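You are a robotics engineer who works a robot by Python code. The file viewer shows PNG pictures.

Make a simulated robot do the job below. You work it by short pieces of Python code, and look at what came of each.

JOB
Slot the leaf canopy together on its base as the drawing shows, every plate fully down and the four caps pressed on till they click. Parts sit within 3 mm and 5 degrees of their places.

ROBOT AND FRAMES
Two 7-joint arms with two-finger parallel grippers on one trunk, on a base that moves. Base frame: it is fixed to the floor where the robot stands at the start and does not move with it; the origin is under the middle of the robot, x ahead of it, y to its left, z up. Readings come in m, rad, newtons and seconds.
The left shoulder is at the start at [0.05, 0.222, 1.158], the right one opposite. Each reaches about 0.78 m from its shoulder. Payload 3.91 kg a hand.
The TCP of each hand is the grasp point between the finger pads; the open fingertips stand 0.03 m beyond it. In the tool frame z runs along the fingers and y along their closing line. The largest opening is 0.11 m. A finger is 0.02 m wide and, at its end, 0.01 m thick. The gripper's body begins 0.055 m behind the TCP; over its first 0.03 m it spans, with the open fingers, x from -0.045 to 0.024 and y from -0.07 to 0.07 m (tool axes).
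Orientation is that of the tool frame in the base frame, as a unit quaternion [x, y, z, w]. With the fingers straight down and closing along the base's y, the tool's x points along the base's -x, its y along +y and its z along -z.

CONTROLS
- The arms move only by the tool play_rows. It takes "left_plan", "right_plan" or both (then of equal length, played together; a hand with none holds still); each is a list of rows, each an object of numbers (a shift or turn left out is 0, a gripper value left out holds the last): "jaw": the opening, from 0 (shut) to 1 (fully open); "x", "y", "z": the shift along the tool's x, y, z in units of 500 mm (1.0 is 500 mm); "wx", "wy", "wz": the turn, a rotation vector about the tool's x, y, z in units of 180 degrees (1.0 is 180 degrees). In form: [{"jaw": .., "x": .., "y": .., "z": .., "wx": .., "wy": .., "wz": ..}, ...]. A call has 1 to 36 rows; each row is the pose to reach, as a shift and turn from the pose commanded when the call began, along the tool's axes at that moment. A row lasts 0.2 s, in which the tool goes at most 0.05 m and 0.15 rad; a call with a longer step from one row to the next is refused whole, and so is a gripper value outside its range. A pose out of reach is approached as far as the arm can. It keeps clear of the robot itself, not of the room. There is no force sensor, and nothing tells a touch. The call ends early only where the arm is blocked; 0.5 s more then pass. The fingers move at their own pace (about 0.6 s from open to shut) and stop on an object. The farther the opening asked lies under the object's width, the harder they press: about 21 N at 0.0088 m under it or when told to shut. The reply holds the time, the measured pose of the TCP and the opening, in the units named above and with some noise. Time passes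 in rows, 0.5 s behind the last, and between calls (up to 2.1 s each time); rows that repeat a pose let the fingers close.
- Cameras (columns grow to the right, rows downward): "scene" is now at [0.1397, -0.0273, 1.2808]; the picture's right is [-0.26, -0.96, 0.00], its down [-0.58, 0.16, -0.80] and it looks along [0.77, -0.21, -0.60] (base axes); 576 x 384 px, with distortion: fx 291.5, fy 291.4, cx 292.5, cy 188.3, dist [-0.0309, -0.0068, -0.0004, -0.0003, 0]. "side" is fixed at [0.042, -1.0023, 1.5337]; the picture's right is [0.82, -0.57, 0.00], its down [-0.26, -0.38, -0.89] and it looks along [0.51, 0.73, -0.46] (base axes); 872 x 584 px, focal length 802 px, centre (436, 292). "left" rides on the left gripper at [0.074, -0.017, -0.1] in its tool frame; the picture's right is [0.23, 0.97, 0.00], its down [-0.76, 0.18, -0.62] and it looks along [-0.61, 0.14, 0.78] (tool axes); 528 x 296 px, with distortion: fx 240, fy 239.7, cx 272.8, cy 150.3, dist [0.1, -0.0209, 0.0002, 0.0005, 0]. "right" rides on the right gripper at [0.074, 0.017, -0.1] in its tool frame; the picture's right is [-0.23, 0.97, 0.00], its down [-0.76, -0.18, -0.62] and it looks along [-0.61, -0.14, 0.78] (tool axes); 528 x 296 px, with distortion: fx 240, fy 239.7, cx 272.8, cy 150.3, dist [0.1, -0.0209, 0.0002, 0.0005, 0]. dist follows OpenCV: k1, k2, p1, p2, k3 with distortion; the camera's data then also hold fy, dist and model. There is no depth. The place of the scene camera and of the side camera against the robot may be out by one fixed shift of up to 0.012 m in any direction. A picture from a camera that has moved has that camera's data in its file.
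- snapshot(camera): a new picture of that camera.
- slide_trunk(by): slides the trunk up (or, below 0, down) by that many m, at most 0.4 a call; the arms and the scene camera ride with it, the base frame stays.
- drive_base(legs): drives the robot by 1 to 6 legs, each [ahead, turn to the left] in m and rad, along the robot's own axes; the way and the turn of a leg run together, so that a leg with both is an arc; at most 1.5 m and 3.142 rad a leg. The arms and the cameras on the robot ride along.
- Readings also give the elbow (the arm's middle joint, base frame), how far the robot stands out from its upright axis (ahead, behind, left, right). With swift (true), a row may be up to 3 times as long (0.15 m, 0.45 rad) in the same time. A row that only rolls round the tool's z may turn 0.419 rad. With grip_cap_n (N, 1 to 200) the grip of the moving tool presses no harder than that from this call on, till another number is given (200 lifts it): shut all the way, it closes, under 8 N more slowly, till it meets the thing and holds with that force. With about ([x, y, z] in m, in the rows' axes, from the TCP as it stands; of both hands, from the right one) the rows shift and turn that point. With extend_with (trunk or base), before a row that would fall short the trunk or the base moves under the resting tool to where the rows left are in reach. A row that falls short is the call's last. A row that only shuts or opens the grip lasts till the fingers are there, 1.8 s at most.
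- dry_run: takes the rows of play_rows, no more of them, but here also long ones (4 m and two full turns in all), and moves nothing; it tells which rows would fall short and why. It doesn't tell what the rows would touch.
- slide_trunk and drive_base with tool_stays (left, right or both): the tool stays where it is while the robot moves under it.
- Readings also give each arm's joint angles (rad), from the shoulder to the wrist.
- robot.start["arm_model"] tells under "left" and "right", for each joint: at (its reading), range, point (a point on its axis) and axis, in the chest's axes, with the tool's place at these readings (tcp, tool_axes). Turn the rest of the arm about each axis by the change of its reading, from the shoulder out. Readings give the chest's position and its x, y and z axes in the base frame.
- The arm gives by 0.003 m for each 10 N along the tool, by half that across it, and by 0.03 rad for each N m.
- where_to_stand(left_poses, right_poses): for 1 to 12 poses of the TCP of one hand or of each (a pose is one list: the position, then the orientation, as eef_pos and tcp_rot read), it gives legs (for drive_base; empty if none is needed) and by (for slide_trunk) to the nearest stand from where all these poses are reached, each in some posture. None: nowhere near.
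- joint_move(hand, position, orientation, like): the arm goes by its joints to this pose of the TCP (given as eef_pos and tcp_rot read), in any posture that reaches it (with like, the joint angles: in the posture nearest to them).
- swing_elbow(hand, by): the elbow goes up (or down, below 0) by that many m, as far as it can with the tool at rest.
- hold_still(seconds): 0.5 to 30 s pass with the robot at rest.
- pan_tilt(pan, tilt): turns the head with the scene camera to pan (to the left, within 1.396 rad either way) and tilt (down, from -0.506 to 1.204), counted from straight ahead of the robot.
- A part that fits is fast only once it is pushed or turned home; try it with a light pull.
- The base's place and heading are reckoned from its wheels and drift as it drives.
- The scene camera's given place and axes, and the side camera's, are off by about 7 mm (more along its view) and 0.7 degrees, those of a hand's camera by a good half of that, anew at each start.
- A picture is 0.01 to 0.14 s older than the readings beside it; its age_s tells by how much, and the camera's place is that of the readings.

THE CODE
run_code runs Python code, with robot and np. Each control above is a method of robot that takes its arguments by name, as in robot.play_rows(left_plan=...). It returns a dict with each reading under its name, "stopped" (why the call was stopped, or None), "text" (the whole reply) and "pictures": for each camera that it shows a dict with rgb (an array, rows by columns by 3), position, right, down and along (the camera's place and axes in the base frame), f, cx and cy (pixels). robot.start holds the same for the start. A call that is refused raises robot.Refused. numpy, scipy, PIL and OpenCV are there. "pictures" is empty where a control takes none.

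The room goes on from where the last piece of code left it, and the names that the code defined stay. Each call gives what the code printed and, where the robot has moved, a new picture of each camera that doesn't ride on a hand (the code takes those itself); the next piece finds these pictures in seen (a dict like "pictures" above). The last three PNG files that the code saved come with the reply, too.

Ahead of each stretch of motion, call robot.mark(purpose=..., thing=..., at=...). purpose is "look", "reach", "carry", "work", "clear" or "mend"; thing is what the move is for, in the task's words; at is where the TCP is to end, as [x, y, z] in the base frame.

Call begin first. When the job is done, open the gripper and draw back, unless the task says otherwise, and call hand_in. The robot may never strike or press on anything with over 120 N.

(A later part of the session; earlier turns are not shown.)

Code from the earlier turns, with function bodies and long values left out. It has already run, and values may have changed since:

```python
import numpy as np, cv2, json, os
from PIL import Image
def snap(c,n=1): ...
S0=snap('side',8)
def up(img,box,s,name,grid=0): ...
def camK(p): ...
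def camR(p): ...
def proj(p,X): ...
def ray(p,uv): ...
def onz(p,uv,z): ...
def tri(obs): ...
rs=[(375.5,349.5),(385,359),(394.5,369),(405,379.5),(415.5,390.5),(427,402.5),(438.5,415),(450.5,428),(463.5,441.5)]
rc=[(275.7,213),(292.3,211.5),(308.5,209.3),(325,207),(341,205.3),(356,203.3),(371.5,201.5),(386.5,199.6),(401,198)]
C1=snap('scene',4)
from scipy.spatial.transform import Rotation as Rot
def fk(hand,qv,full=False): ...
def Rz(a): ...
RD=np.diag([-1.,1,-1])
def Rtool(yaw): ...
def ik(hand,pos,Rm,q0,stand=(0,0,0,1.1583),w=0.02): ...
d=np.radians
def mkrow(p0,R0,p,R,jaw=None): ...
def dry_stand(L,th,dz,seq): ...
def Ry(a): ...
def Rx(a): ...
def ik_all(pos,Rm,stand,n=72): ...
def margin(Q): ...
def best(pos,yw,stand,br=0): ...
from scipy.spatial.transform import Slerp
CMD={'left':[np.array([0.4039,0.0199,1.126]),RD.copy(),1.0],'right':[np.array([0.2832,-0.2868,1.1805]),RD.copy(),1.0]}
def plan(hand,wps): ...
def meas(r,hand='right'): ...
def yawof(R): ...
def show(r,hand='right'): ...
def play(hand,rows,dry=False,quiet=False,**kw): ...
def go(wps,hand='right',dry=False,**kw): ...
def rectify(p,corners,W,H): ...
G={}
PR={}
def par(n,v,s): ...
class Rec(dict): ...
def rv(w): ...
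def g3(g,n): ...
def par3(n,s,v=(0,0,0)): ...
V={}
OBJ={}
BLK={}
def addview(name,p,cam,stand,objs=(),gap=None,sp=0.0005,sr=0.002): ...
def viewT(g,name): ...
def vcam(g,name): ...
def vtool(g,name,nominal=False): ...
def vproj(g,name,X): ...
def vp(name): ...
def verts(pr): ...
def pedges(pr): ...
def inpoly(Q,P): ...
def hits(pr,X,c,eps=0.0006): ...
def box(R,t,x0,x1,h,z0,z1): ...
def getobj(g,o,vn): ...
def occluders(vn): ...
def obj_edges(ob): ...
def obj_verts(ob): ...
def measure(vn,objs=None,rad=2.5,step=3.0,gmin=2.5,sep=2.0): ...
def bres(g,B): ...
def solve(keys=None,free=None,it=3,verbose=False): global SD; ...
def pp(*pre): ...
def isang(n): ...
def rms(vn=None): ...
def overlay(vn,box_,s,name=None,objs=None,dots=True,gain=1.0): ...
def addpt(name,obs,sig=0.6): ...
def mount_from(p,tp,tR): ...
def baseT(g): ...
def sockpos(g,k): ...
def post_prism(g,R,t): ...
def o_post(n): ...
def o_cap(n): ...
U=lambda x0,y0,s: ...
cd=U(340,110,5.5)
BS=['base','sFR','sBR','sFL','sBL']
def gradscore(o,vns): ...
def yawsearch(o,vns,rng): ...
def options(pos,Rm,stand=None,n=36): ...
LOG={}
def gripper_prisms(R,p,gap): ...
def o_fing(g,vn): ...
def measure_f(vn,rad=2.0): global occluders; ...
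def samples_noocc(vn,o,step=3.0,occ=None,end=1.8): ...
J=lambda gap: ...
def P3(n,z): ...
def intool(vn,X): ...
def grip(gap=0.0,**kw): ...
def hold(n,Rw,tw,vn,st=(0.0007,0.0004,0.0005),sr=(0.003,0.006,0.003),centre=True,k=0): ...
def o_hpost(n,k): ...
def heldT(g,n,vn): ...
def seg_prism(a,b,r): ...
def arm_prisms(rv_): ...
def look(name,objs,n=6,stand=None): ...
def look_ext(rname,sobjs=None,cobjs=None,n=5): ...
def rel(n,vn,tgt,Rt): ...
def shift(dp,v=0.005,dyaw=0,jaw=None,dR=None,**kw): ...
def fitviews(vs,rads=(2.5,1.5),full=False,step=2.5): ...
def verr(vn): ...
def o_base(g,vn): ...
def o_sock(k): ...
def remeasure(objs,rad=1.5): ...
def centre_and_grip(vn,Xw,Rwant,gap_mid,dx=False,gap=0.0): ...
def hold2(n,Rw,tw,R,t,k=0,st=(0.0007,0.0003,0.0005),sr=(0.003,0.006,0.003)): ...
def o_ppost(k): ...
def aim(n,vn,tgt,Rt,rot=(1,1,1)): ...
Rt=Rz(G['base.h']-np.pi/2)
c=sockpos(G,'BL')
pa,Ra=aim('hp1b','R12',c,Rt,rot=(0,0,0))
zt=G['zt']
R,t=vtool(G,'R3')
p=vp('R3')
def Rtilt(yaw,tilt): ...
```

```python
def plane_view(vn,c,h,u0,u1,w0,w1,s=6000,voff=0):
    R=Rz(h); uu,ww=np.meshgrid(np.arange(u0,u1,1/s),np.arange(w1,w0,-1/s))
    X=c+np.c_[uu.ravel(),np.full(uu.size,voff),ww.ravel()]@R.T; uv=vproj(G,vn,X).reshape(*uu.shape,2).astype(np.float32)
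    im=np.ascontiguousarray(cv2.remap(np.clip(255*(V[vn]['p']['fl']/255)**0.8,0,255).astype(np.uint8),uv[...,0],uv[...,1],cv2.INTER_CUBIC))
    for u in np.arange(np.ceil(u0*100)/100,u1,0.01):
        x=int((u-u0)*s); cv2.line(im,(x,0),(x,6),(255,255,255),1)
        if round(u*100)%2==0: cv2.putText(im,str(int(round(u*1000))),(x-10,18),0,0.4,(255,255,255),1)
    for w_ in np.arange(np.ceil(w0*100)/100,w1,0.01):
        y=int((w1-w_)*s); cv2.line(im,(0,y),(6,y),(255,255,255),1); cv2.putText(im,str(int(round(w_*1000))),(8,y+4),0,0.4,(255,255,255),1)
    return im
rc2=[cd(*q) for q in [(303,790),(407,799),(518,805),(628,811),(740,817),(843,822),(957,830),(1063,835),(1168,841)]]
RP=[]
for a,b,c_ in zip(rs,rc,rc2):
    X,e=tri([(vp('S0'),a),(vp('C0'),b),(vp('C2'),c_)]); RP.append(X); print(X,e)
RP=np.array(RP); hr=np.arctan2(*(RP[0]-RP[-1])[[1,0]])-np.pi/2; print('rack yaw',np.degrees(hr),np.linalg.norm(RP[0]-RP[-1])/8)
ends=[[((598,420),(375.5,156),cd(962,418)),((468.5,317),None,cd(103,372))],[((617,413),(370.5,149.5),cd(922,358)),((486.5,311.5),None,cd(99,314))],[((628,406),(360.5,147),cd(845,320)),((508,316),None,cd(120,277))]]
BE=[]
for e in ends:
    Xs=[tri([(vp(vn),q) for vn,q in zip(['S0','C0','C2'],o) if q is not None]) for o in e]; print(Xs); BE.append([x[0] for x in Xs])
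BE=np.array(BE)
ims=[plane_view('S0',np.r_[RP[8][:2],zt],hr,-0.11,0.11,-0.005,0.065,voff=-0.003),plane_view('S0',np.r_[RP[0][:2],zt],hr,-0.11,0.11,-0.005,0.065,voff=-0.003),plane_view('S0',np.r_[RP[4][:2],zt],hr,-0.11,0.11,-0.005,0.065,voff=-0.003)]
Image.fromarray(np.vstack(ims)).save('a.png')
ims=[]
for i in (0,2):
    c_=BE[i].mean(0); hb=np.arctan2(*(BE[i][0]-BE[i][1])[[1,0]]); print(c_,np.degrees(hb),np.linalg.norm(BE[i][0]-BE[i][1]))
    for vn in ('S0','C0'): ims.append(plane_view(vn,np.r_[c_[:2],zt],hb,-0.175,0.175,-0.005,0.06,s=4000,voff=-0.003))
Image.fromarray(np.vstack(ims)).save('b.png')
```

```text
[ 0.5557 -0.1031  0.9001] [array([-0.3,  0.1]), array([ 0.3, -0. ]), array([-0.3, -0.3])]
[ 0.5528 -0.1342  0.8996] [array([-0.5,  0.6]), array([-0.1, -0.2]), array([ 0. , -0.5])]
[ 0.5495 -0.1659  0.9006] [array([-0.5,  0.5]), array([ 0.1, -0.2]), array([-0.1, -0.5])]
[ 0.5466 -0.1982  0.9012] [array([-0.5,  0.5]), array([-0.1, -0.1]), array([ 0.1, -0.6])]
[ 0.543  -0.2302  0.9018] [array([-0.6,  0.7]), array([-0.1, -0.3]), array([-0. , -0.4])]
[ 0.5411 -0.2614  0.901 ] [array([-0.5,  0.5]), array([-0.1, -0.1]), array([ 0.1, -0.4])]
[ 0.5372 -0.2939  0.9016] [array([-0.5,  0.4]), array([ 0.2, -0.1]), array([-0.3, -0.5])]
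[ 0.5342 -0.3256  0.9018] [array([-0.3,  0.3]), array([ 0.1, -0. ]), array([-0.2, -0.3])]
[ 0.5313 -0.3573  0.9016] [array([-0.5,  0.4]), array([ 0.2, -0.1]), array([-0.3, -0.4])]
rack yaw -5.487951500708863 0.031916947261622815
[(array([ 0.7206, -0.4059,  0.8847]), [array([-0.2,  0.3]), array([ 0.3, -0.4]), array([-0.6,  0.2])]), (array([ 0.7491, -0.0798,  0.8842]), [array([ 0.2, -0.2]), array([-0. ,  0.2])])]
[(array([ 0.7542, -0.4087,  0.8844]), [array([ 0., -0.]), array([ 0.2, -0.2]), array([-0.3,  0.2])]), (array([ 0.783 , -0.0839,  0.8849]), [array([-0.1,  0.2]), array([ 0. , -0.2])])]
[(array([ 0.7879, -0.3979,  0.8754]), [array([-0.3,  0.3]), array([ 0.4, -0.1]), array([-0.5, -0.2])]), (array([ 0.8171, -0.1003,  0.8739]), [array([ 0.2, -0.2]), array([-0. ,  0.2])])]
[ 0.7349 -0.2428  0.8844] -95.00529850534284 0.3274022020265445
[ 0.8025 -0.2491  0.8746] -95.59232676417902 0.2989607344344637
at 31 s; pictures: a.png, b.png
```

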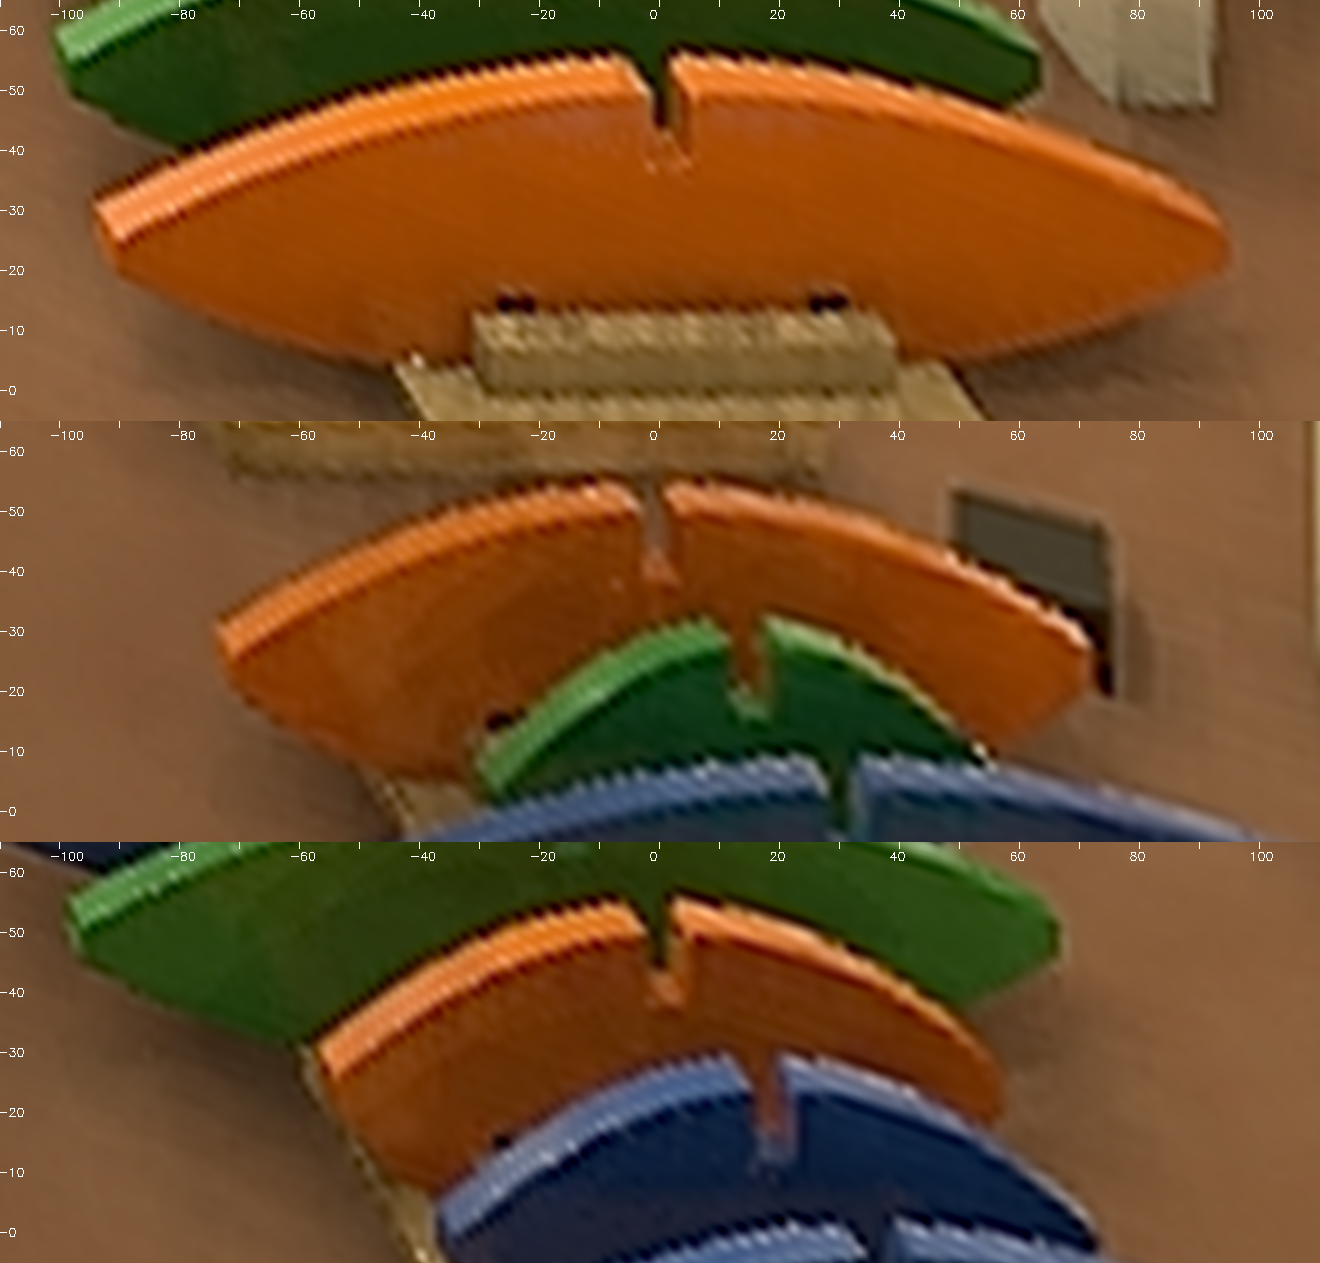

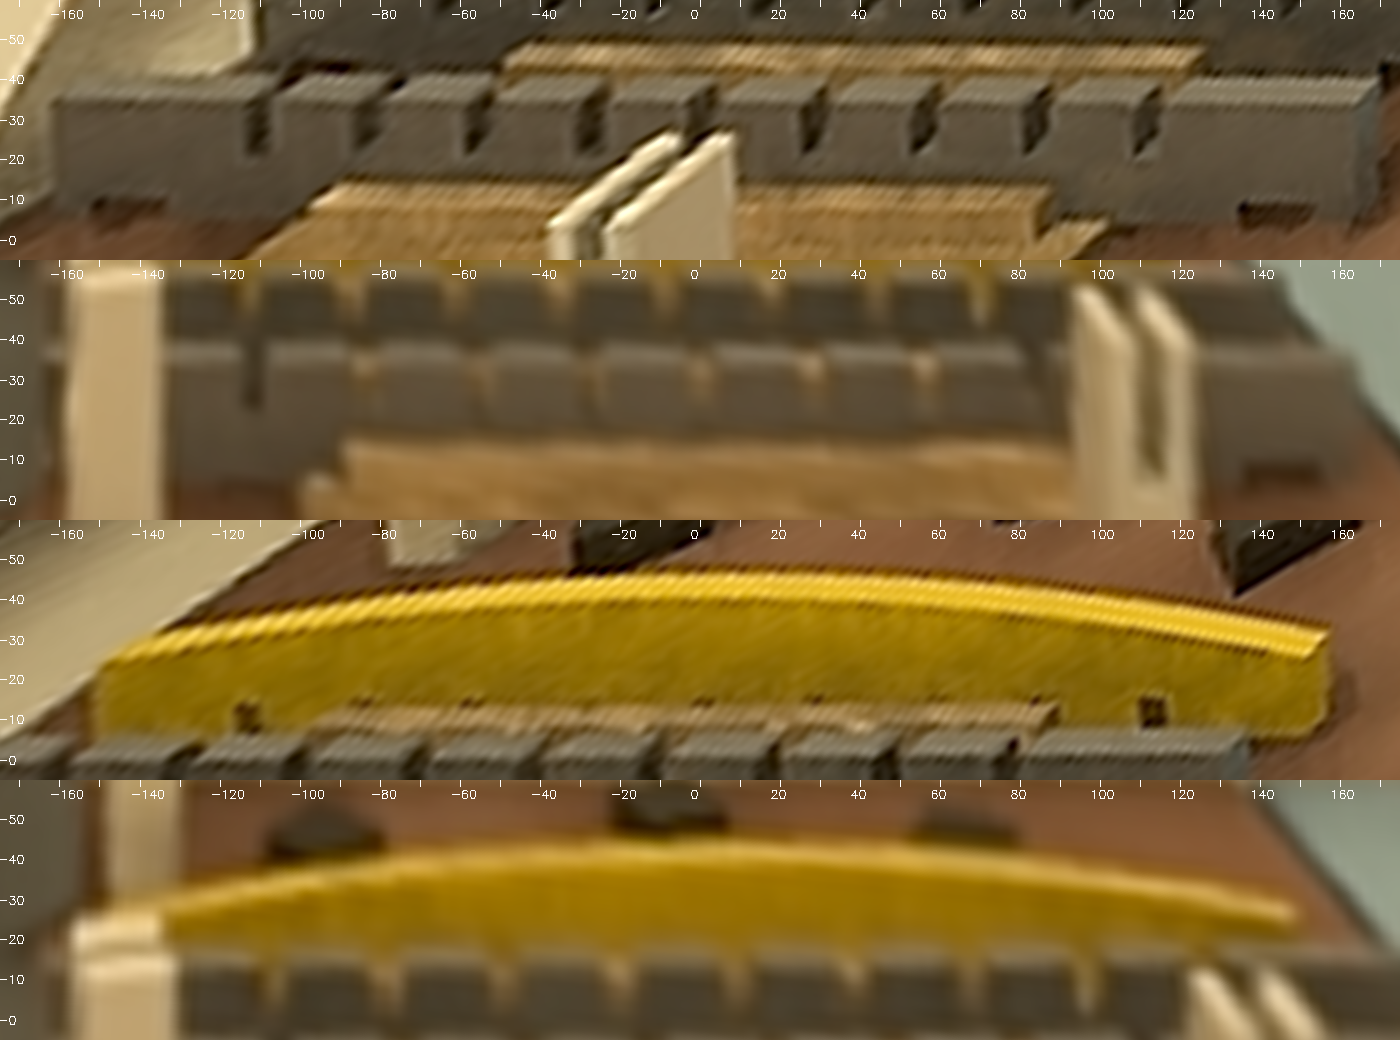

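```python
par('pl.t',0.003,0.0002); par('pl.s',0.0034,0.0004); par('pitch',0.028,0.00005); par('rack.z',0.004,0.0007)
par('beam.L',0.164,0.001); par('beam.H',0.030,0.0005); par('beam.d',0.013,0.001); par('beam.n',0.004,0.001); par('beam.nw',0.0095,0.0005)
def beam_prism(g,R,t):
    L,H,dp,s,n,nw,b=g['beam.L'],g['beam.H'],g['beam.d'],g['pl.s'],g['beam.n'],g['beam.nw'],0.144
    P=[(-L,0),(-b-nw,0),(-b-nw,n),(-b+nw,n),(-b+nw,0),(b-nw,0),(b-nw,n),(b+nw,n),(b+nw,0),(L,0),(L,H)]
    for i in range(4,-5,-1):
        u=i*g['pitch']; P+=[(u+s,H),(u+s,H-dp),(u-s,H-dp),(u-s,H)]
    return (R,t,P+[(-L,H)],g['pl.t'])
par('sp.L',0.150,0.001); par('sp.H',0.036,0.001); par('sp.e',0.020,0.002); par('sp.d',0.011,0.001)
def spine_prism(g,R,t):
    L,H,e,dp,s=g['sp.L'],g['sp.H'],g['sp.e'],g['sp.d'],g['pl.s']; P=[(-L,0)]
    for i in range(-4,5):
        u=i*g['pitch']; P+=[(u-s,0),(u-s,dp),(u+s,dp),(u+s,0)]
    P+=[(L,0)]+[(L*x,H-(H-e)*x*x) for x in np.linspace(1,-1,17)]
    return (R,t,P,g['pl.t'])
par('rib.H',0.046,0.0007); par('rib.e',0.022,0.002); par('rib.b',0.016,0.002); par('rib.n',0.012,0.001); par('rib.d',0.013,0.001); par('rib.f',0.032,0.004); par('rib.p',2.0,0.3); par('rib.q',2.0,0.5); par('rib.da',0,0.0005)
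def rib_prism(g,R,t,ln):
    a=ln/2+g['rib.da']; H,e,b,n,dp,s,f=g['rib.H'],g['rib.e'],g['rib.b'],g['rib.n'],g['rib.d'],g['pl.s'],g['rib.f']; c=0.026
    low=[(f+(a-f)*x,b*x**g['rib.q']) for x in np.linspace(0,1,6)]
    top=[(u,H-(H-e)*(u/a)**g['rib.p']) for u in np.linspace(a,s,11)]
    half=[(c-s,0),(c-s,dp),(c+s,dp),(c+s,0)]+low+top+[(s,H-n)]
    return (R,t,half+[(-u,w_) for u,w_ in half[::-1]],g['pl.t'])
RLEN=[0.144,0.084,0.184,0.170,0.112,0.104,0.144,0.170,0.186]
def loose(n,fn,x,y,h):
    par(n+'.x',x,0.003); par(n+'.y',y,0.003); par(n+'.h',h,0.02); par(n+'.rx',0,0.015)
    OBJ[n]=lambda g,vn:dict(prisms=[fn(g,*looseT(g,n))])
def looseT(g,n): return Rz(g[n+'.h'])@Rx(g[n+'.rx']),np.array([g[n+'.x'],g[n+'.y'],g['zt']+g['rack.z']])
for i in range(9): loose(f'rib{i}',lambda g,R,t,ln=RLEN[i]:rib_prism(g,R,t,ln),RP[i][0],RP[i][1],hr)
for i,n in enumerate(['beamA','beamB','spine']):
    c_=BE[i].mean(0); loose(n,beam_prism if i<2 else spine_prism,c_[0],c_[1],d(-95.3))
RIBS=[f'rib{i}' for i in range(9)]
def o_racks(g,vn):
    R=Rz(hr); prs=[]; c=np.array([g['rib4.x'],g['rib4.y'],g['zt']]); c=np.array([G['rib4.x'],G['rib4.y'],G['zt']])
    prs.append(box(R,c,-0.045,0.045,0.145,0,0.004))
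    for i in range(9):
        for s in(-1,1): prs.append(box(R,c+R@[0,(i-4)*0.032+s*0.0057,0],-0.034,0.034,0.002,0.004,0.012))
    R=Rz(d(-95.3)); c=np.array([G['beamB.x'],G['beamB.y'],G['zt']]); prs.append(box(R,c,-0.1,0.1,0.052,0,0.004))
    for i in(-1,0,1):
        for s in(-1,1): prs.append(box(R,c+R@[0,i*0.034+s*0.0057,0],-0.09,0.09,0.002,0.004,0.012))
    return dict(prisms=prs,nofit=True)
OBJ['racks']=o_racks
PLATES=['beamA','beamB','spine']
for vn in ['S0','C2','C0']: V[vn]['objs']=list(dict.fromkeys(V[vn]['objs']+RIBS+PLATES+['racks']))
for vn in ['R2','R3','R4']: V[vn]['objs']=list(dict.fromkeys(V[vn]['objs']+PLATES+['racks']))
V['R0']['objs']=RIBS[2:]+['racks']
for rad in (2,1.2):
    for vn in ['S0','C2','C0','R0','R2','R3','R4']: measure(vn,[o for o in V[vn]['objs'] if o in RIBS+PLATES],rad=rad,step=4)
    solve([k for k in BLK if k[1] in RIBS+PLATES],free=lambda n:n.startswith(('rib','beam','sp','pl.','rack')),it=3)
pp('pl.','rack','beam','sp','rib.',*RIBS)
overlay('S0',(320,290,650,500),4.2,'a.png',dots=False); overlay('R3',(40,80,310,170),5,'b.png',dots=False,gain=1.3);
```

```text
pl.t=3.16(0.02)  pl.s=3.35(0.04)
rack.z=5.04(0.14)
beam.L=163.63(0.11)  beam.H=29.79(0.16)  beam.d=13.73(0.14)  beam.n=5.43(0.25)  beam.nw=9.39(0.48)  beamA.x=734.27(0.14)  beamA.y=-243.53(0.07)  beamA.h=-95.24(0.02)  beamA.rx=-0.45(0.31)  beamB.x=768.00(0.15)  beamB.y=-246.77(0.07)  beamB.h=-95.25(0.02)  beamB.rx=-0.55(0.34)
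sp.L=149.70(0.25)  sp.H=35.42(0.21)  sp.e=19.74(0.20)  sp.d=8.84(0.28)  spine.x=802.19(0.14)  spine.y=-249.49(0.17)  spine.h=-95.21(0.03)  spine.rx=-0.85(0.36)
rib.H=46.08(0.16)  rib.e=21.87(0.24)  rib.b=16.31(0.31)  rib.n=11.95(0.18)  rib.d=12.09(0.30)  rib.f=32.60(2.36)  rib.p=2003.06(23.73)  rib.q=1980.40(142.00)  rib.da=-0.21(0.28)
rib0.x=555.51(0.23)  rib0.y=-104.18(0.23)  rib0.h=-5.24(0.15)  rib0.rx=-0.25(0.35)
rib1.x=552.45(0.31)  rib1.y=-135.53(0.63)  rib1.h=-4.93(0.85)  rib1.rx=0.05(0.83)
rib2.x=549.83(0.24)  rib2.y=-167.49(0.18)  rib2.h=-5.18(0.08)  rib2.rx=0.12(0.27)
rib3.x=546.88(0.22)  rib3.y=-199.54(0.19)  rib3.h=-5.29(0.08)  rib3.rx=-0.18(0.30)
rib4.x=543.90(0.19)  rib4.y=-231.49(0.35)  rib4.h=-5.29(0.25)  rib4.rx=-0.31(0.57)
rib5.x=541.35(0.22)  rib5.y=-263.14(0.61)  rib5.h=-5.40(0.49)  rib5.rx=0.13(0.74)
rib6.x=538.26(0.19)  rib6.y=-295.14(0.21)  rib6.h=-5.27(0.12)  rib6.rx=-0.24(0.31)
rib7.x=535.49(0.15)  rib7.y=-326.86(0.21)  rib7.h=-5.18(0.08)  rib7.rx=-0.12(0.32)
rib8.x=532.43(0.15)  rib8.y=-358.85(0.14)  rib8.h=-5.19(0.06)  rib8.rx=-0.42(0.22)
at 31 s; pictures: a.png, b.png
```

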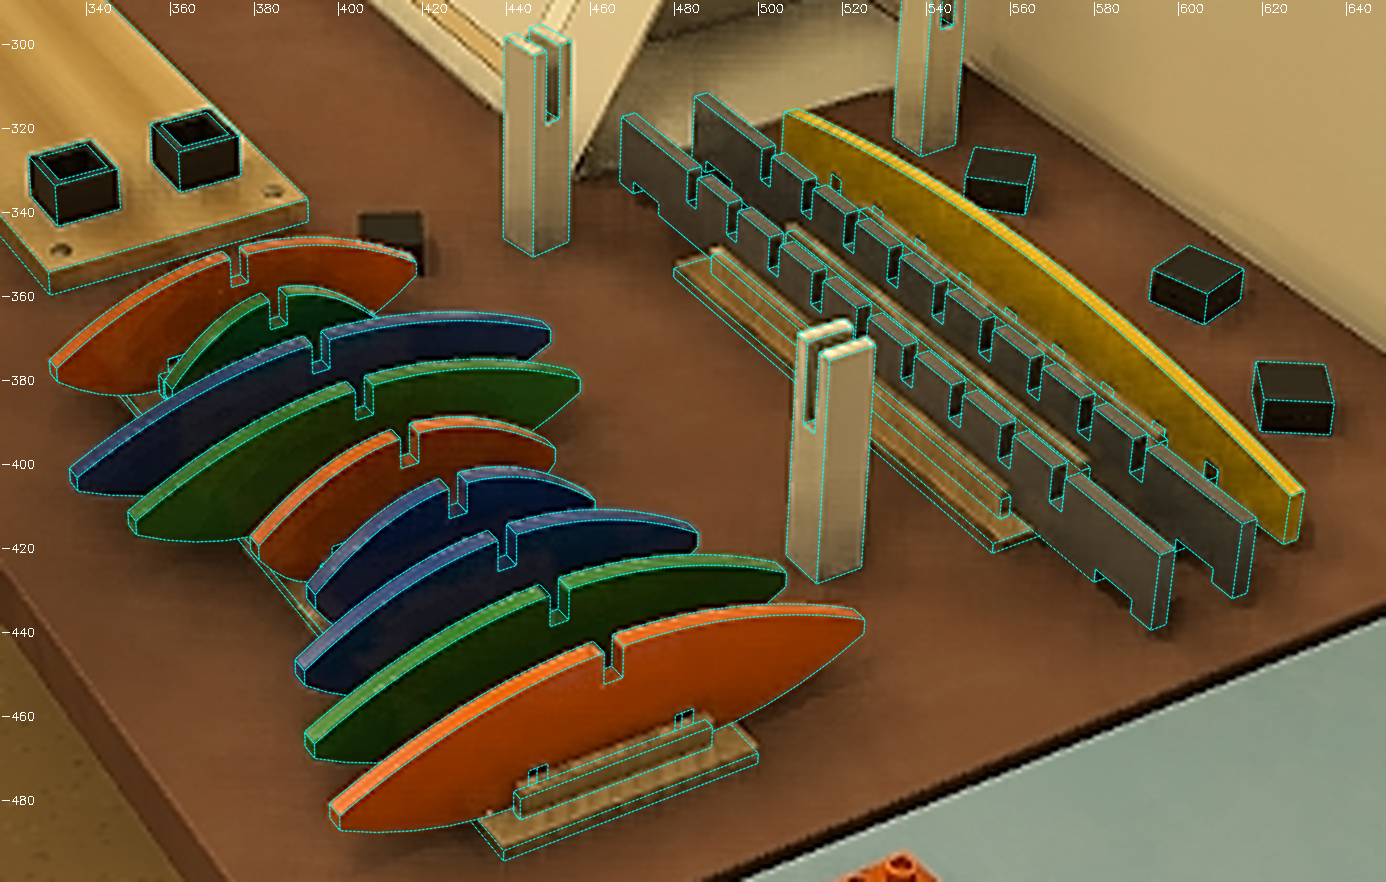

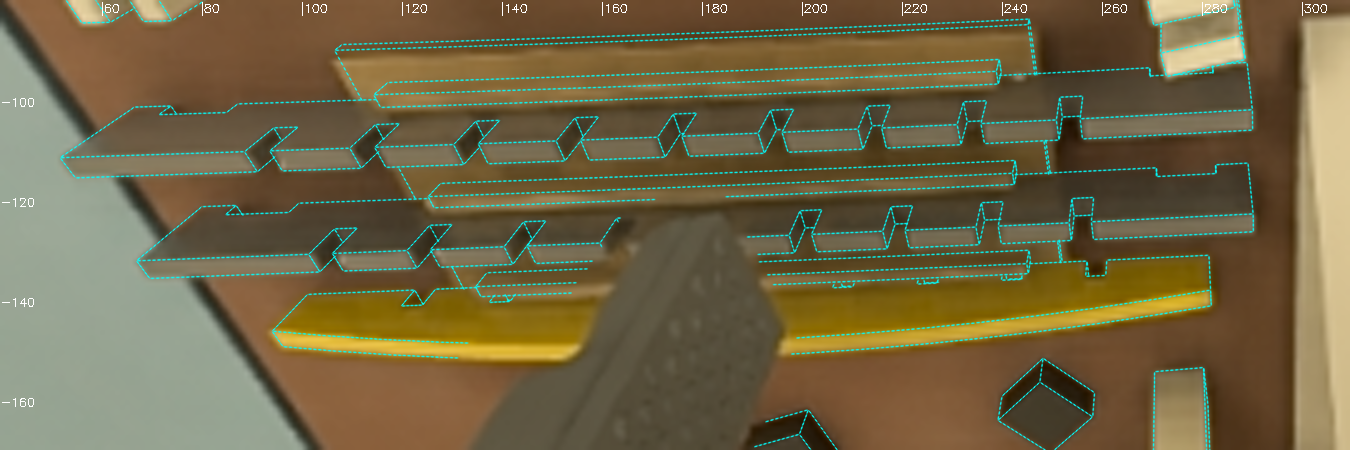

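```python
def boxpts(x0,x1,y0,y1,z0,z1,s=0.008):
    ax=[np.linspace(a,b,max(2,int(np.ceil((b-a)/s))+1)) for a,b in((x0,x1),(y0,y1),(z0,z1))]
    X=np.stack(np.meshgrid(*ax,indexing='ij'),-1); m=np.zeros(X.shape[:3],bool); m[[0,-1]]=True; m[:,[0,-1]]=True; m[:,:,[0,-1]]=True
    return X[m]
_th=np.linspace(0,2*np.pi,20,endpoint=False)
BODY=np.vstack([boxpts(-0.045,0.025,-0.056,0.056,-0.118,-0.055,0.012),boxpts(0.055,0.11,-0.006,0.04,-0.145,-0.085,0.015)]+[np.c_[0.048*np.cos(_th),0.048*np.sin(_th),np.full(20,z)] for z in(-0.13,-0.16,-0.19,-0.23)])
def handpts(gap):
    F=[]
    for s in(-1,1):
        for P_ in (boxpts(-0.0098,0.0098,0,0.009,0.003,0.03,0.004),boxpts(-0.0098,0.0098,0,0.0137,-0.055,0.003,0.005),boxpts(-0.03,0.02,0,0.016,-0.075,-0.05,0.012)):
            Q_=P_.copy(); Q_[:,1]=s*(gap/2+Q_[:,1]); F.append(Q_)
    return np.vstack([BODY]+F)
def sdf(pr,X):
    R,t,P,h=pr; P=np.asarray(P,float); a=(X-t)@R; q=a[:,[0,2]]; dv=np.abs(a[:,1])-h
    lo,hi=P.min(0),P.max(0); db=np.linalg.norm(np.maximum(np.maximum(lo-q,q-hi),0),axis=1); out=np.hypot(db,np.maximum(dv,0)); m=out<0.02
    if m.any():
        qq=q[m]; E=np.roll(P,-1,0)-P; w=qq[:,None]-P[None]; u=np.clip((w*E).sum(2)/np.maximum((E*E).sum(1),1e-14),0,1); dp=np.linalg.norm(w-u[...,None]*E,axis=2).min(1); dp=np.where(inpoly(qq,P),-dp,dp)
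        out[m]=np.hypot(np.maximum(dp,0),np.maximum(dv[m],0))+np.minimum(np.maximum(dp,dv[m]),0)
    return out
def o_room(g,vn):
    R=Rz(d(-5.2)); b=g3(G,'PbBR.').copy(); b[2]=G['zt']
    return dict(prisms=[(R,b+R@[0,0.21,0],[(-0.003,0),(0.2,0),(0.2,0.265),(0.146,0.265)],0.21)],nofit=True)
OBJ['board']=o_room
OBJ['wall']=lambda g,vn:dict(prisms=[box(Rz(d(-5.4)),np.array([0.9285,-0.118,0]),0,0.3,2,0,2)])
OBJ['table']=lambda g,vn:dict(prisms=[box(Rz(d(-5.4)),np.array([0.68,-0.03,G['zt']]),-0.25,0.25,1.2,-0.03,0)])
OBJ['others']=lambda g,vn:dict(prisms=[box(Rz(d(-5.4)),np.array([0.68,-0.03,G['zt']])+Rz(d(-5.4))@[0,s*0.72,0],-0.3,0.25,0.3,0,0.045) for s in(-1,1)])
o_ppost('BL'); o_ppost('FL'); o_ppost('FR')
WORLD=['board','wall','table','others','base','racks','sFR','sFL','sBR','sBL','qBR','qBL','post3','post4','cap0','cap1','cap2','cap3']+RIBS+PLATES
def clear(rows,skip=(),held=None,thr=0.02,sub=3,start=None):
    prs=[(o,pr) for o in WORLD if o not in skip for pr in getobj(G,o,None)['prisms']]; res={}; prev=start or CMD['right']
    for i,row in enumerate(rows):
        sl=Slerp([0,1],Rot.from_matrix([prev[1],row[1]]))
        for s in np.arange(1,sub+1)/sub:
            p=prev[0]+(row[0]-prev[0])*s; R=sl(s).as_matrix(); gap=0.11*(prev[2]+(row[2]-prev[2])*s)
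            sets=[('hand',p+handpts(gap if held is None else held[1])@R.T)]+([('held',p+held[0]@R.T)] if held is not None else [])
            for nm,X in sets:
                lo,hi=X.min(0)-thr,X.max(0)+thr
                for o,pr in prs:
                    W=verts(pr)
                    if (W.min(0)>hi).any() or (W.max(0)<lo).any(): continue
                    m=sdf(pr,X).min()
                    if m<thr and m<res.get((nm,o),(9,))[0]: res[(nm,o)]=(m,i)
        prev=row
    print('clearance mm (row of %d):'%len(rows),', '.join(f"{k[0]}-{k[1]} {v[0]*1000:.1f}({v[1]})" for k,v in sorted(res.items(),key=lambda kv:kv[1][0])))
    return res
rho=d(9); tl=d(12); h4=G['post4.h']
Rp4=Rz(h4)@Rx(rho)                      # post pose once the jaws have tipped it
foot=P3('post4',G['zt']+0.0014)
Rg4=Rp4@RD@Ry(-tl); T4=foot+Rp4@[0,0,0.081]+Rp4@[-0.003,0,0]
print(Rg4[:,2],T4)
p0,R0_,_=CMD['right']
rel_=[(p0+[0,0,0.0035],R0_,J(0.036))]
st=rel_[0]; sv=CMD['right']; CMD['right']=list(st)
w4=[dict(p=[p0[0],p0[1],1.01],v=0.03,r=0.02),dict(p=[0.69,-0.06,1.02],R=Rtool(d(-30)),jaw=J(0.056),r=0.08),dict(p=T4-0.07*Rg4[:,2]+[-0.02,-0.015,0],R=Rg4,v=0.04)]
w4b=[dict(p=T4-0.04*Rg4[:,2],v=0.02,r=0.015),dict(p=T4,v=0.015)]
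rows=plan('right',w4+w4b); clear(rows); CMD['right']=sv
print(play('right',rows,dry=True))
```

```text
[ 0.2138  0.1447 -0.9661] [ 0.8699 -0.1305  0.9309]
clearance mm (row of 22): hand-post4 5.0(19), hand-qBL 8.0(0), hand-board 8.1(21)
every row is in reach
at 31 s; pictures: scene, side
```

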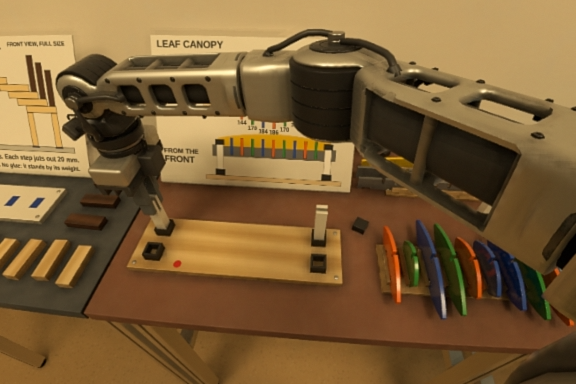

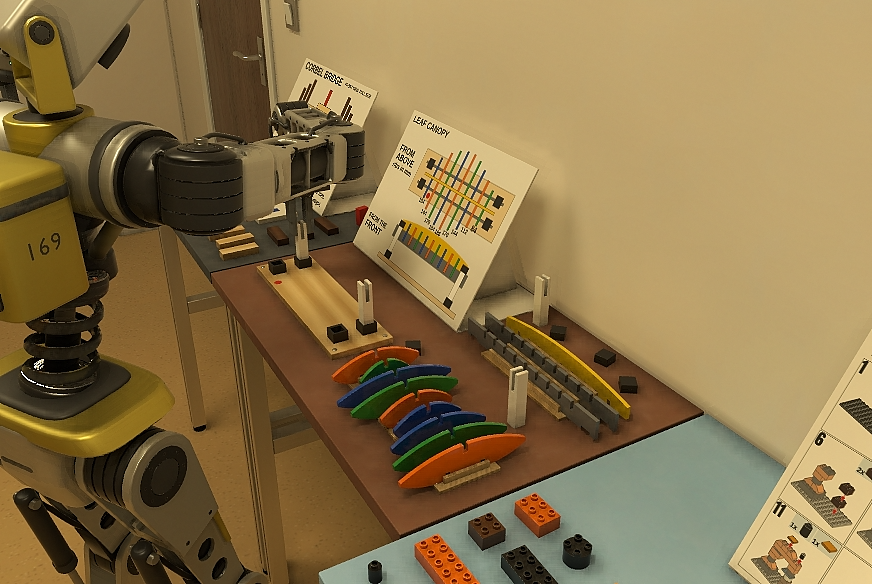

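```python
def release(gap,lift,thing):
    p,R,_=CMD['right']; robot.mark(purpose='clear',thing=thing,at=(p+[0,0,0.05]).tolist())
    return play('right',[(p+[0,0,lift],R,J(gap))])
r=release(0.036,0.0035,'post')
robot.mark(purpose='reach',thing='post',at=T4.tolist())
r=go(w4)
look('R14',['post4','cap1','cap2','spine','beamB','racks']); fitviews(['R14'],full=True); verr('R14'); pp('post4','cap1','cap2','spine'); rms('R14')
V['R14']['objs'].append('board')
overlay('R14',(0,0,528,296),2.6,'a.png',gain=1.3);
```

```text
t=31.3 p=[0.6341 0.3031 0.9582] err_mm=[ 0.6  0.7 -1.3] yaw=-95.27 roterr_deg=[-0.03 -0.12 -0.01] gap=0.036 q=[1.431, 0.016, -1.566, 0.937, -1.67, 1.492, -0.065] chest=[0.1711, 0.0418, 1.2149] stopped=None
t=35.1 p=[ 0.836  -0.1556  0.9981] err_mm=[ 1.1  0.  -0.4] yaw=-4.18 roterr_deg=[-0.1   0.09 -0.03] gap=0.0564 q=[1.382, 1.265, -1.445, 1.365, -1.614, 1.248, -2.498] chest=[0.1708, 0.0435, 1.2181] stopped=None
R14 pic-cmd mm [ 0.86 -0.79 -0.78] deg [-0.18  0.02 -0.28]
R14 fit-cmd mm [-0.12 -0.53 -0.02] deg [-0.22  0.25 -0.09]
post4.x=873.60(0.32)  post4.y=-118.04(0.27)  post4.h=-2.53(0.33)
cap1.x=869.19(0.34)  cap1.y=-167.58(0.29)  cap1.h=-51.45(0.47)
cap2.x=877.66(0.39)  cap2.y=-267.38(0.34)  cap2.h=11.04(0.47)
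spine.x=802.07(0.35)  spine.y=-249.43(0.33)  spine.h=-95.14(0.05)  spine.rx=-0.93(0.24)
R14/post4:74:0.07  R14/cap1:55:0.15  R14/cap2:56:0.10  R14/spine:229:0.08  R14/beamB:25:0.11
at 35 s; pictures: scene, side, a.png
```

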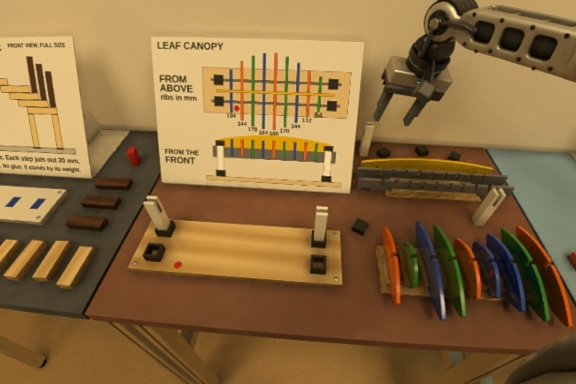

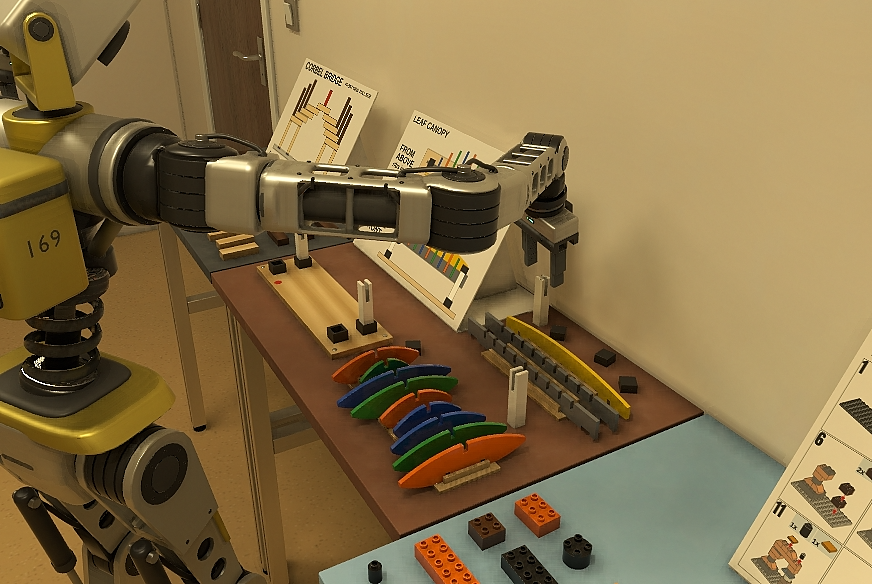

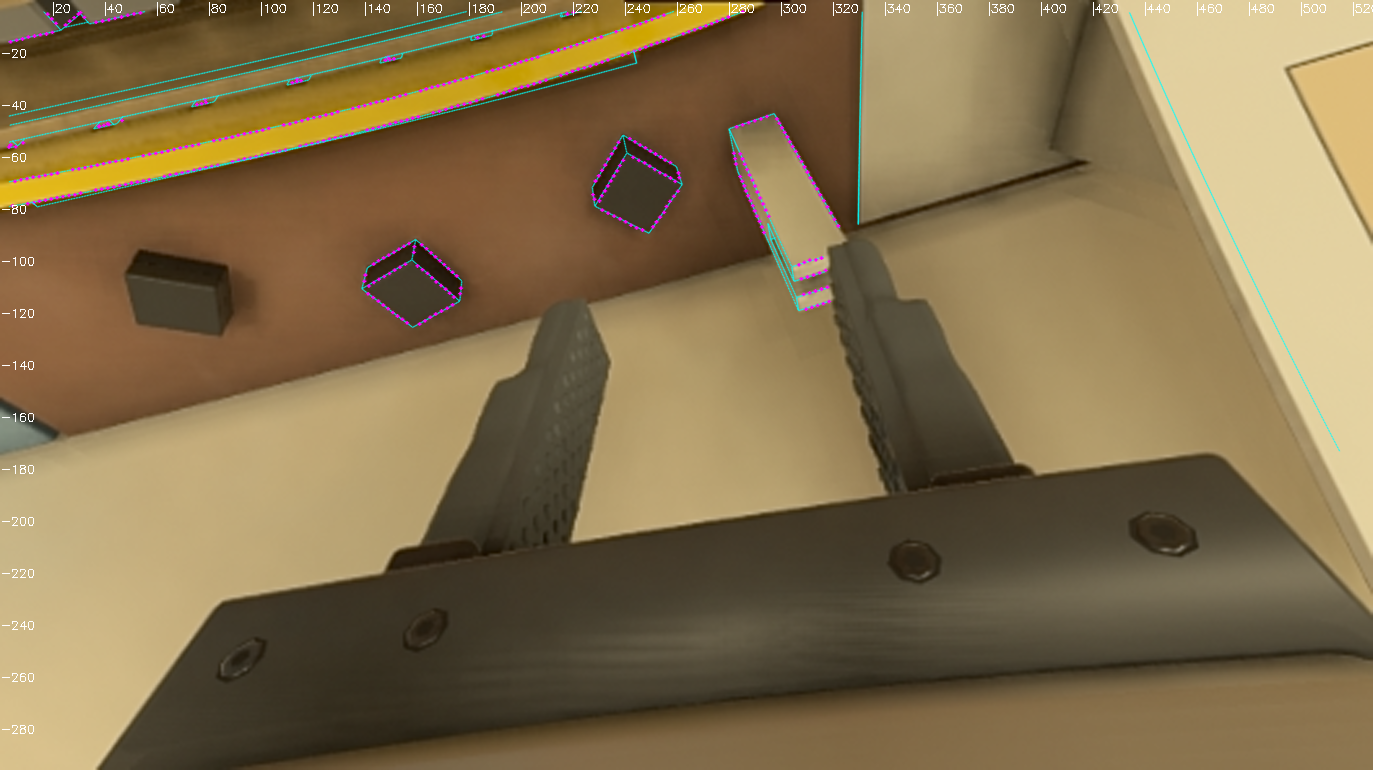

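```python
h4=G['post4.h']; Rp4=Rz(h4)@Rx(rho); foot=P3('post4',G['zt']+0.0014); Rg4=Rp4@RD@Ry(-tl); T4=foot+Rp4@[-0.003,0,0.081]
w4b=[dict(p=T4-0.04*Rg4[:,2],R=Rg4,v=0.02,r=0.015),dict(p=T4,v=0.015)]
rows=plan('right',w4b); clear(rows)
r=play('right',rows)
look('R15',['post4','cap1','cap2']); fitviews(['R15']); verr('R15'); rms('R15')
print('foot in tool',intool('R15',foot)*1000,'top',intool('R15',P3('post4',G['zt']+0.088))*1000)
overlay('R15',(100,0,528,260),3.2,'a.png',gain=1.3);
```

```text
clearance mm (row of 6): hand-post4 5.0(3), hand-board 8.3(5)
t=37.1 p=[ 0.8708 -0.1306  0.9306] err_mm=[ 0.8 -0.  -0.3] yaw=-4.28 roterr_deg=[-0.2   0.1   0.11] gap=0.0564 q=[1.326, 1.068, -1.546, 1.091, -1.567, 1.091, -2.576] chest=[0.1707, 0.0423, 1.2153] stopped=None
R15 pic-cmd mm [ 0.85  0.64 -0.32] deg [-0.25  0.14  0.04]
R15 fit-cmd mm [-0.4  -0.68 -0.18] deg [-0.32  0.16  0.04]
R15/post4:144:0.16  R15/cap1:73:0.14  R15/cap2:80:0.17
foot in tool [13.3239  1.1823 79.8922] top [-4.2588 14.2359 -3.8933]
at 37 s; pictures: scene, side, a.png
```

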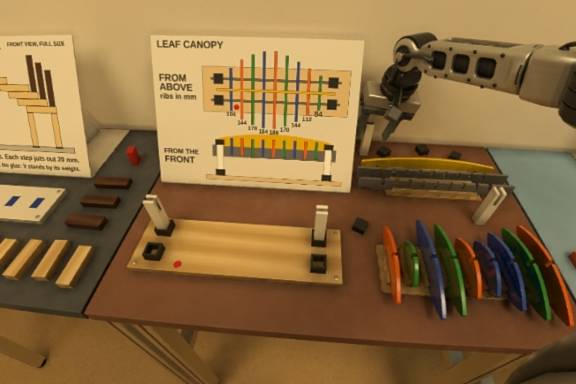

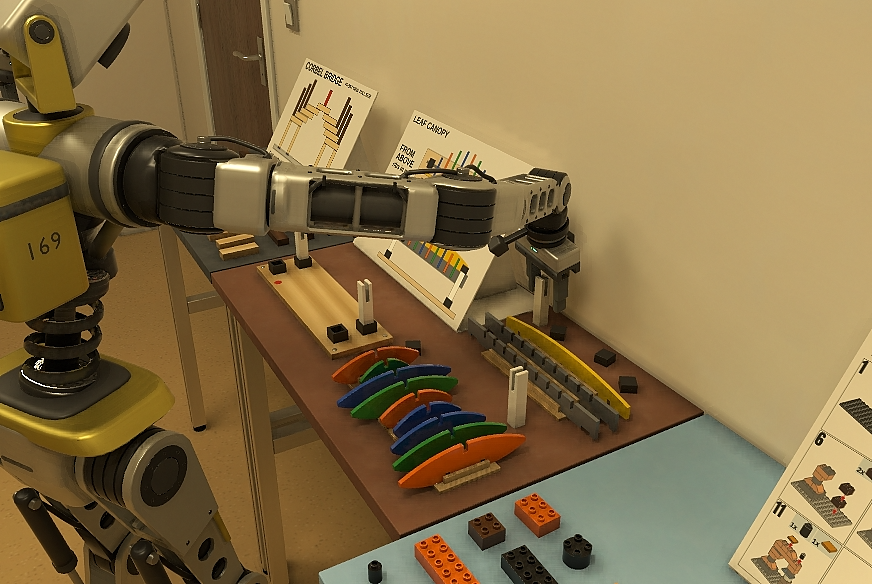

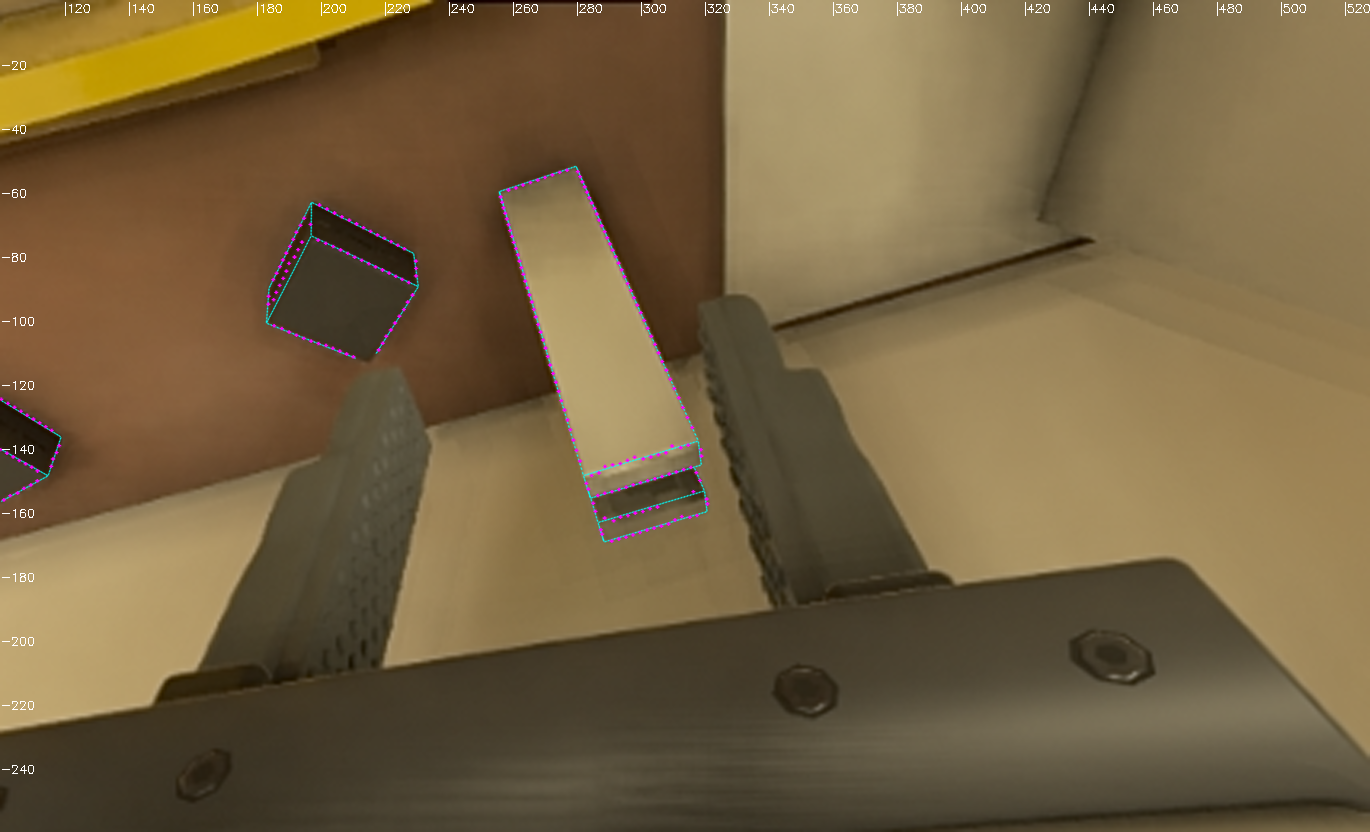

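```python
p,R,_=CMD['right']
r=play('right',[(p,R,J(g_)) for g_ in (0.042,0.030,0.0,0.0)])
Rt_,tt_=vtool(G,'R15'); hold2('hp4',Rp4,foot,Rt_,tt_,st=(0.002,0.001,0.001),sr=(0.01,0.02,0.01)); OBJ['hp4']=o_hpost('hp4',0)
look('R16',['hp4','cap1','cap2']); fitviews(['R16'],(3,2,1.5)); verr('R16'); rms('R16'); pp('hp4')
overlay('R16',(150,0,400,220),5,'a.png',gain=1.3);
```

```text
t=38.7 p=[ 0.8696 -0.1311  0.931 ] err_mm=[-0.4 -0.5  0.1] yaw=-4.28 roterr_deg=[-0.2   0.1   0.11] gap=0.0175 q=[1.326, 1.073, -1.546, 1.1, -1.569, 1.089, -2.571] chest=[0.1707, 0.0423, 1.2153] stopped=None
hp4 in hand [13.32  1.18 79.89] [-0.33 11.85  0.05]
R16 pic-cmd mm [-0.29 -0.73 -0.16] deg [-0.14  0.09 -0.05]
R16 fit-cmd mm [-1.46 -0.87 -0.11] deg [-0.3   0.04 -0.04]
R16/hp4:88:0.11  R16/cap1:75:0.13  R16/cap2:87:0.17
hp4.tx=12.17(0.13)  hp4.ty=0.23(0.08)  hp4.tz=80.26(0.35)  hp4.rx=-0.34(0.16)  hp4.ry=11.87(0.16)  hp4.rz=-0.32(0.29)
at 39 s; pictures: scene, side, a.png
```

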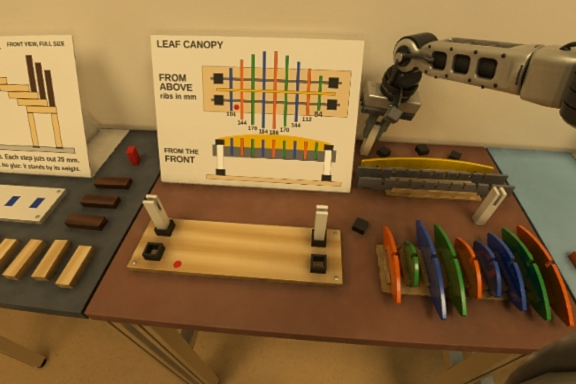

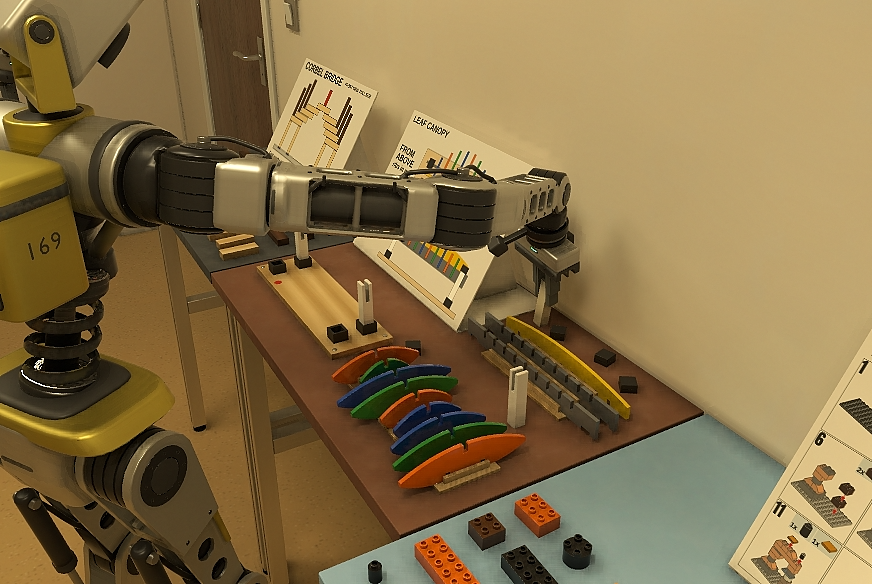

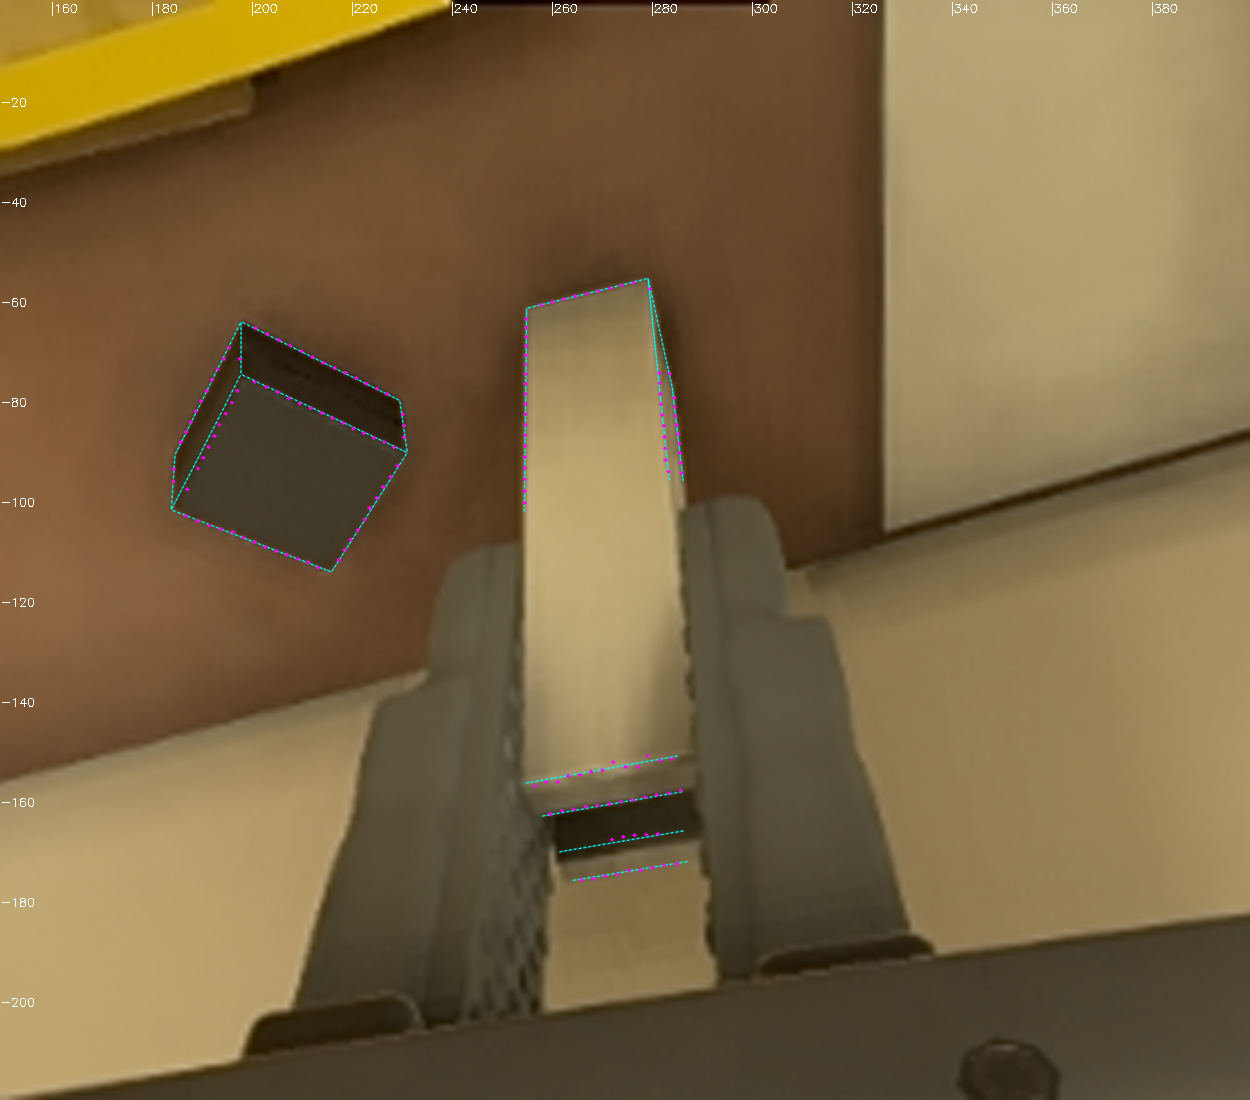

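```python
def tool_for(n,tgt,Rt):
    Rh=rv(g3(G,n+'.r'))@RD.T; R=Rt@Rh.T; return tgt-R@g3(G,n+'.t'),R
def heldpts(n,vn):
    R,t=vtool(G,vn); X=[]
    for pr in getobj(G,n,vn)['prisms']:
        W=verts(pr)
        for a,b in pedges(pr): X.append(np.linspace(W[a],W[b],max(2,int(np.linalg.norm(W[a]-W[b])/0.004)+1)))
    return (np.vstack(X)-t)@R
WORLD.remove('post4')
Rt=Rz(G['base.h']); c=sockpos(G,'FL'); pa,Ra=tool_for('hp4',c,Rt); p0=CMD['right'][0]
w=[dict(p=p0+[-0.015,-0.025,0.065],v=0.025,r=0.03),dict(p=[0.70,-0.15,1.01],R=Ra,r=0.06),dict(p=[0.56,-0.04,1.01],r=0.06),dict(p=[pa[0]-0.02,pa[1]-0.08,1.0],r=0.05),dict(p=pa+[0,0,0.045],v=0.03)]
rows=plan('right',w); clear(rows,held=(heldpts('hp4','R16'),0.018)); t=play('right',rows,dry=True); print(t)
```

```text
clearance mm (row of 20): held-table 3.5(0), hand-board 9.7(0), held-cap1 17.2(1)
every row is in reach
at 39 s; pictures: scene, side
```

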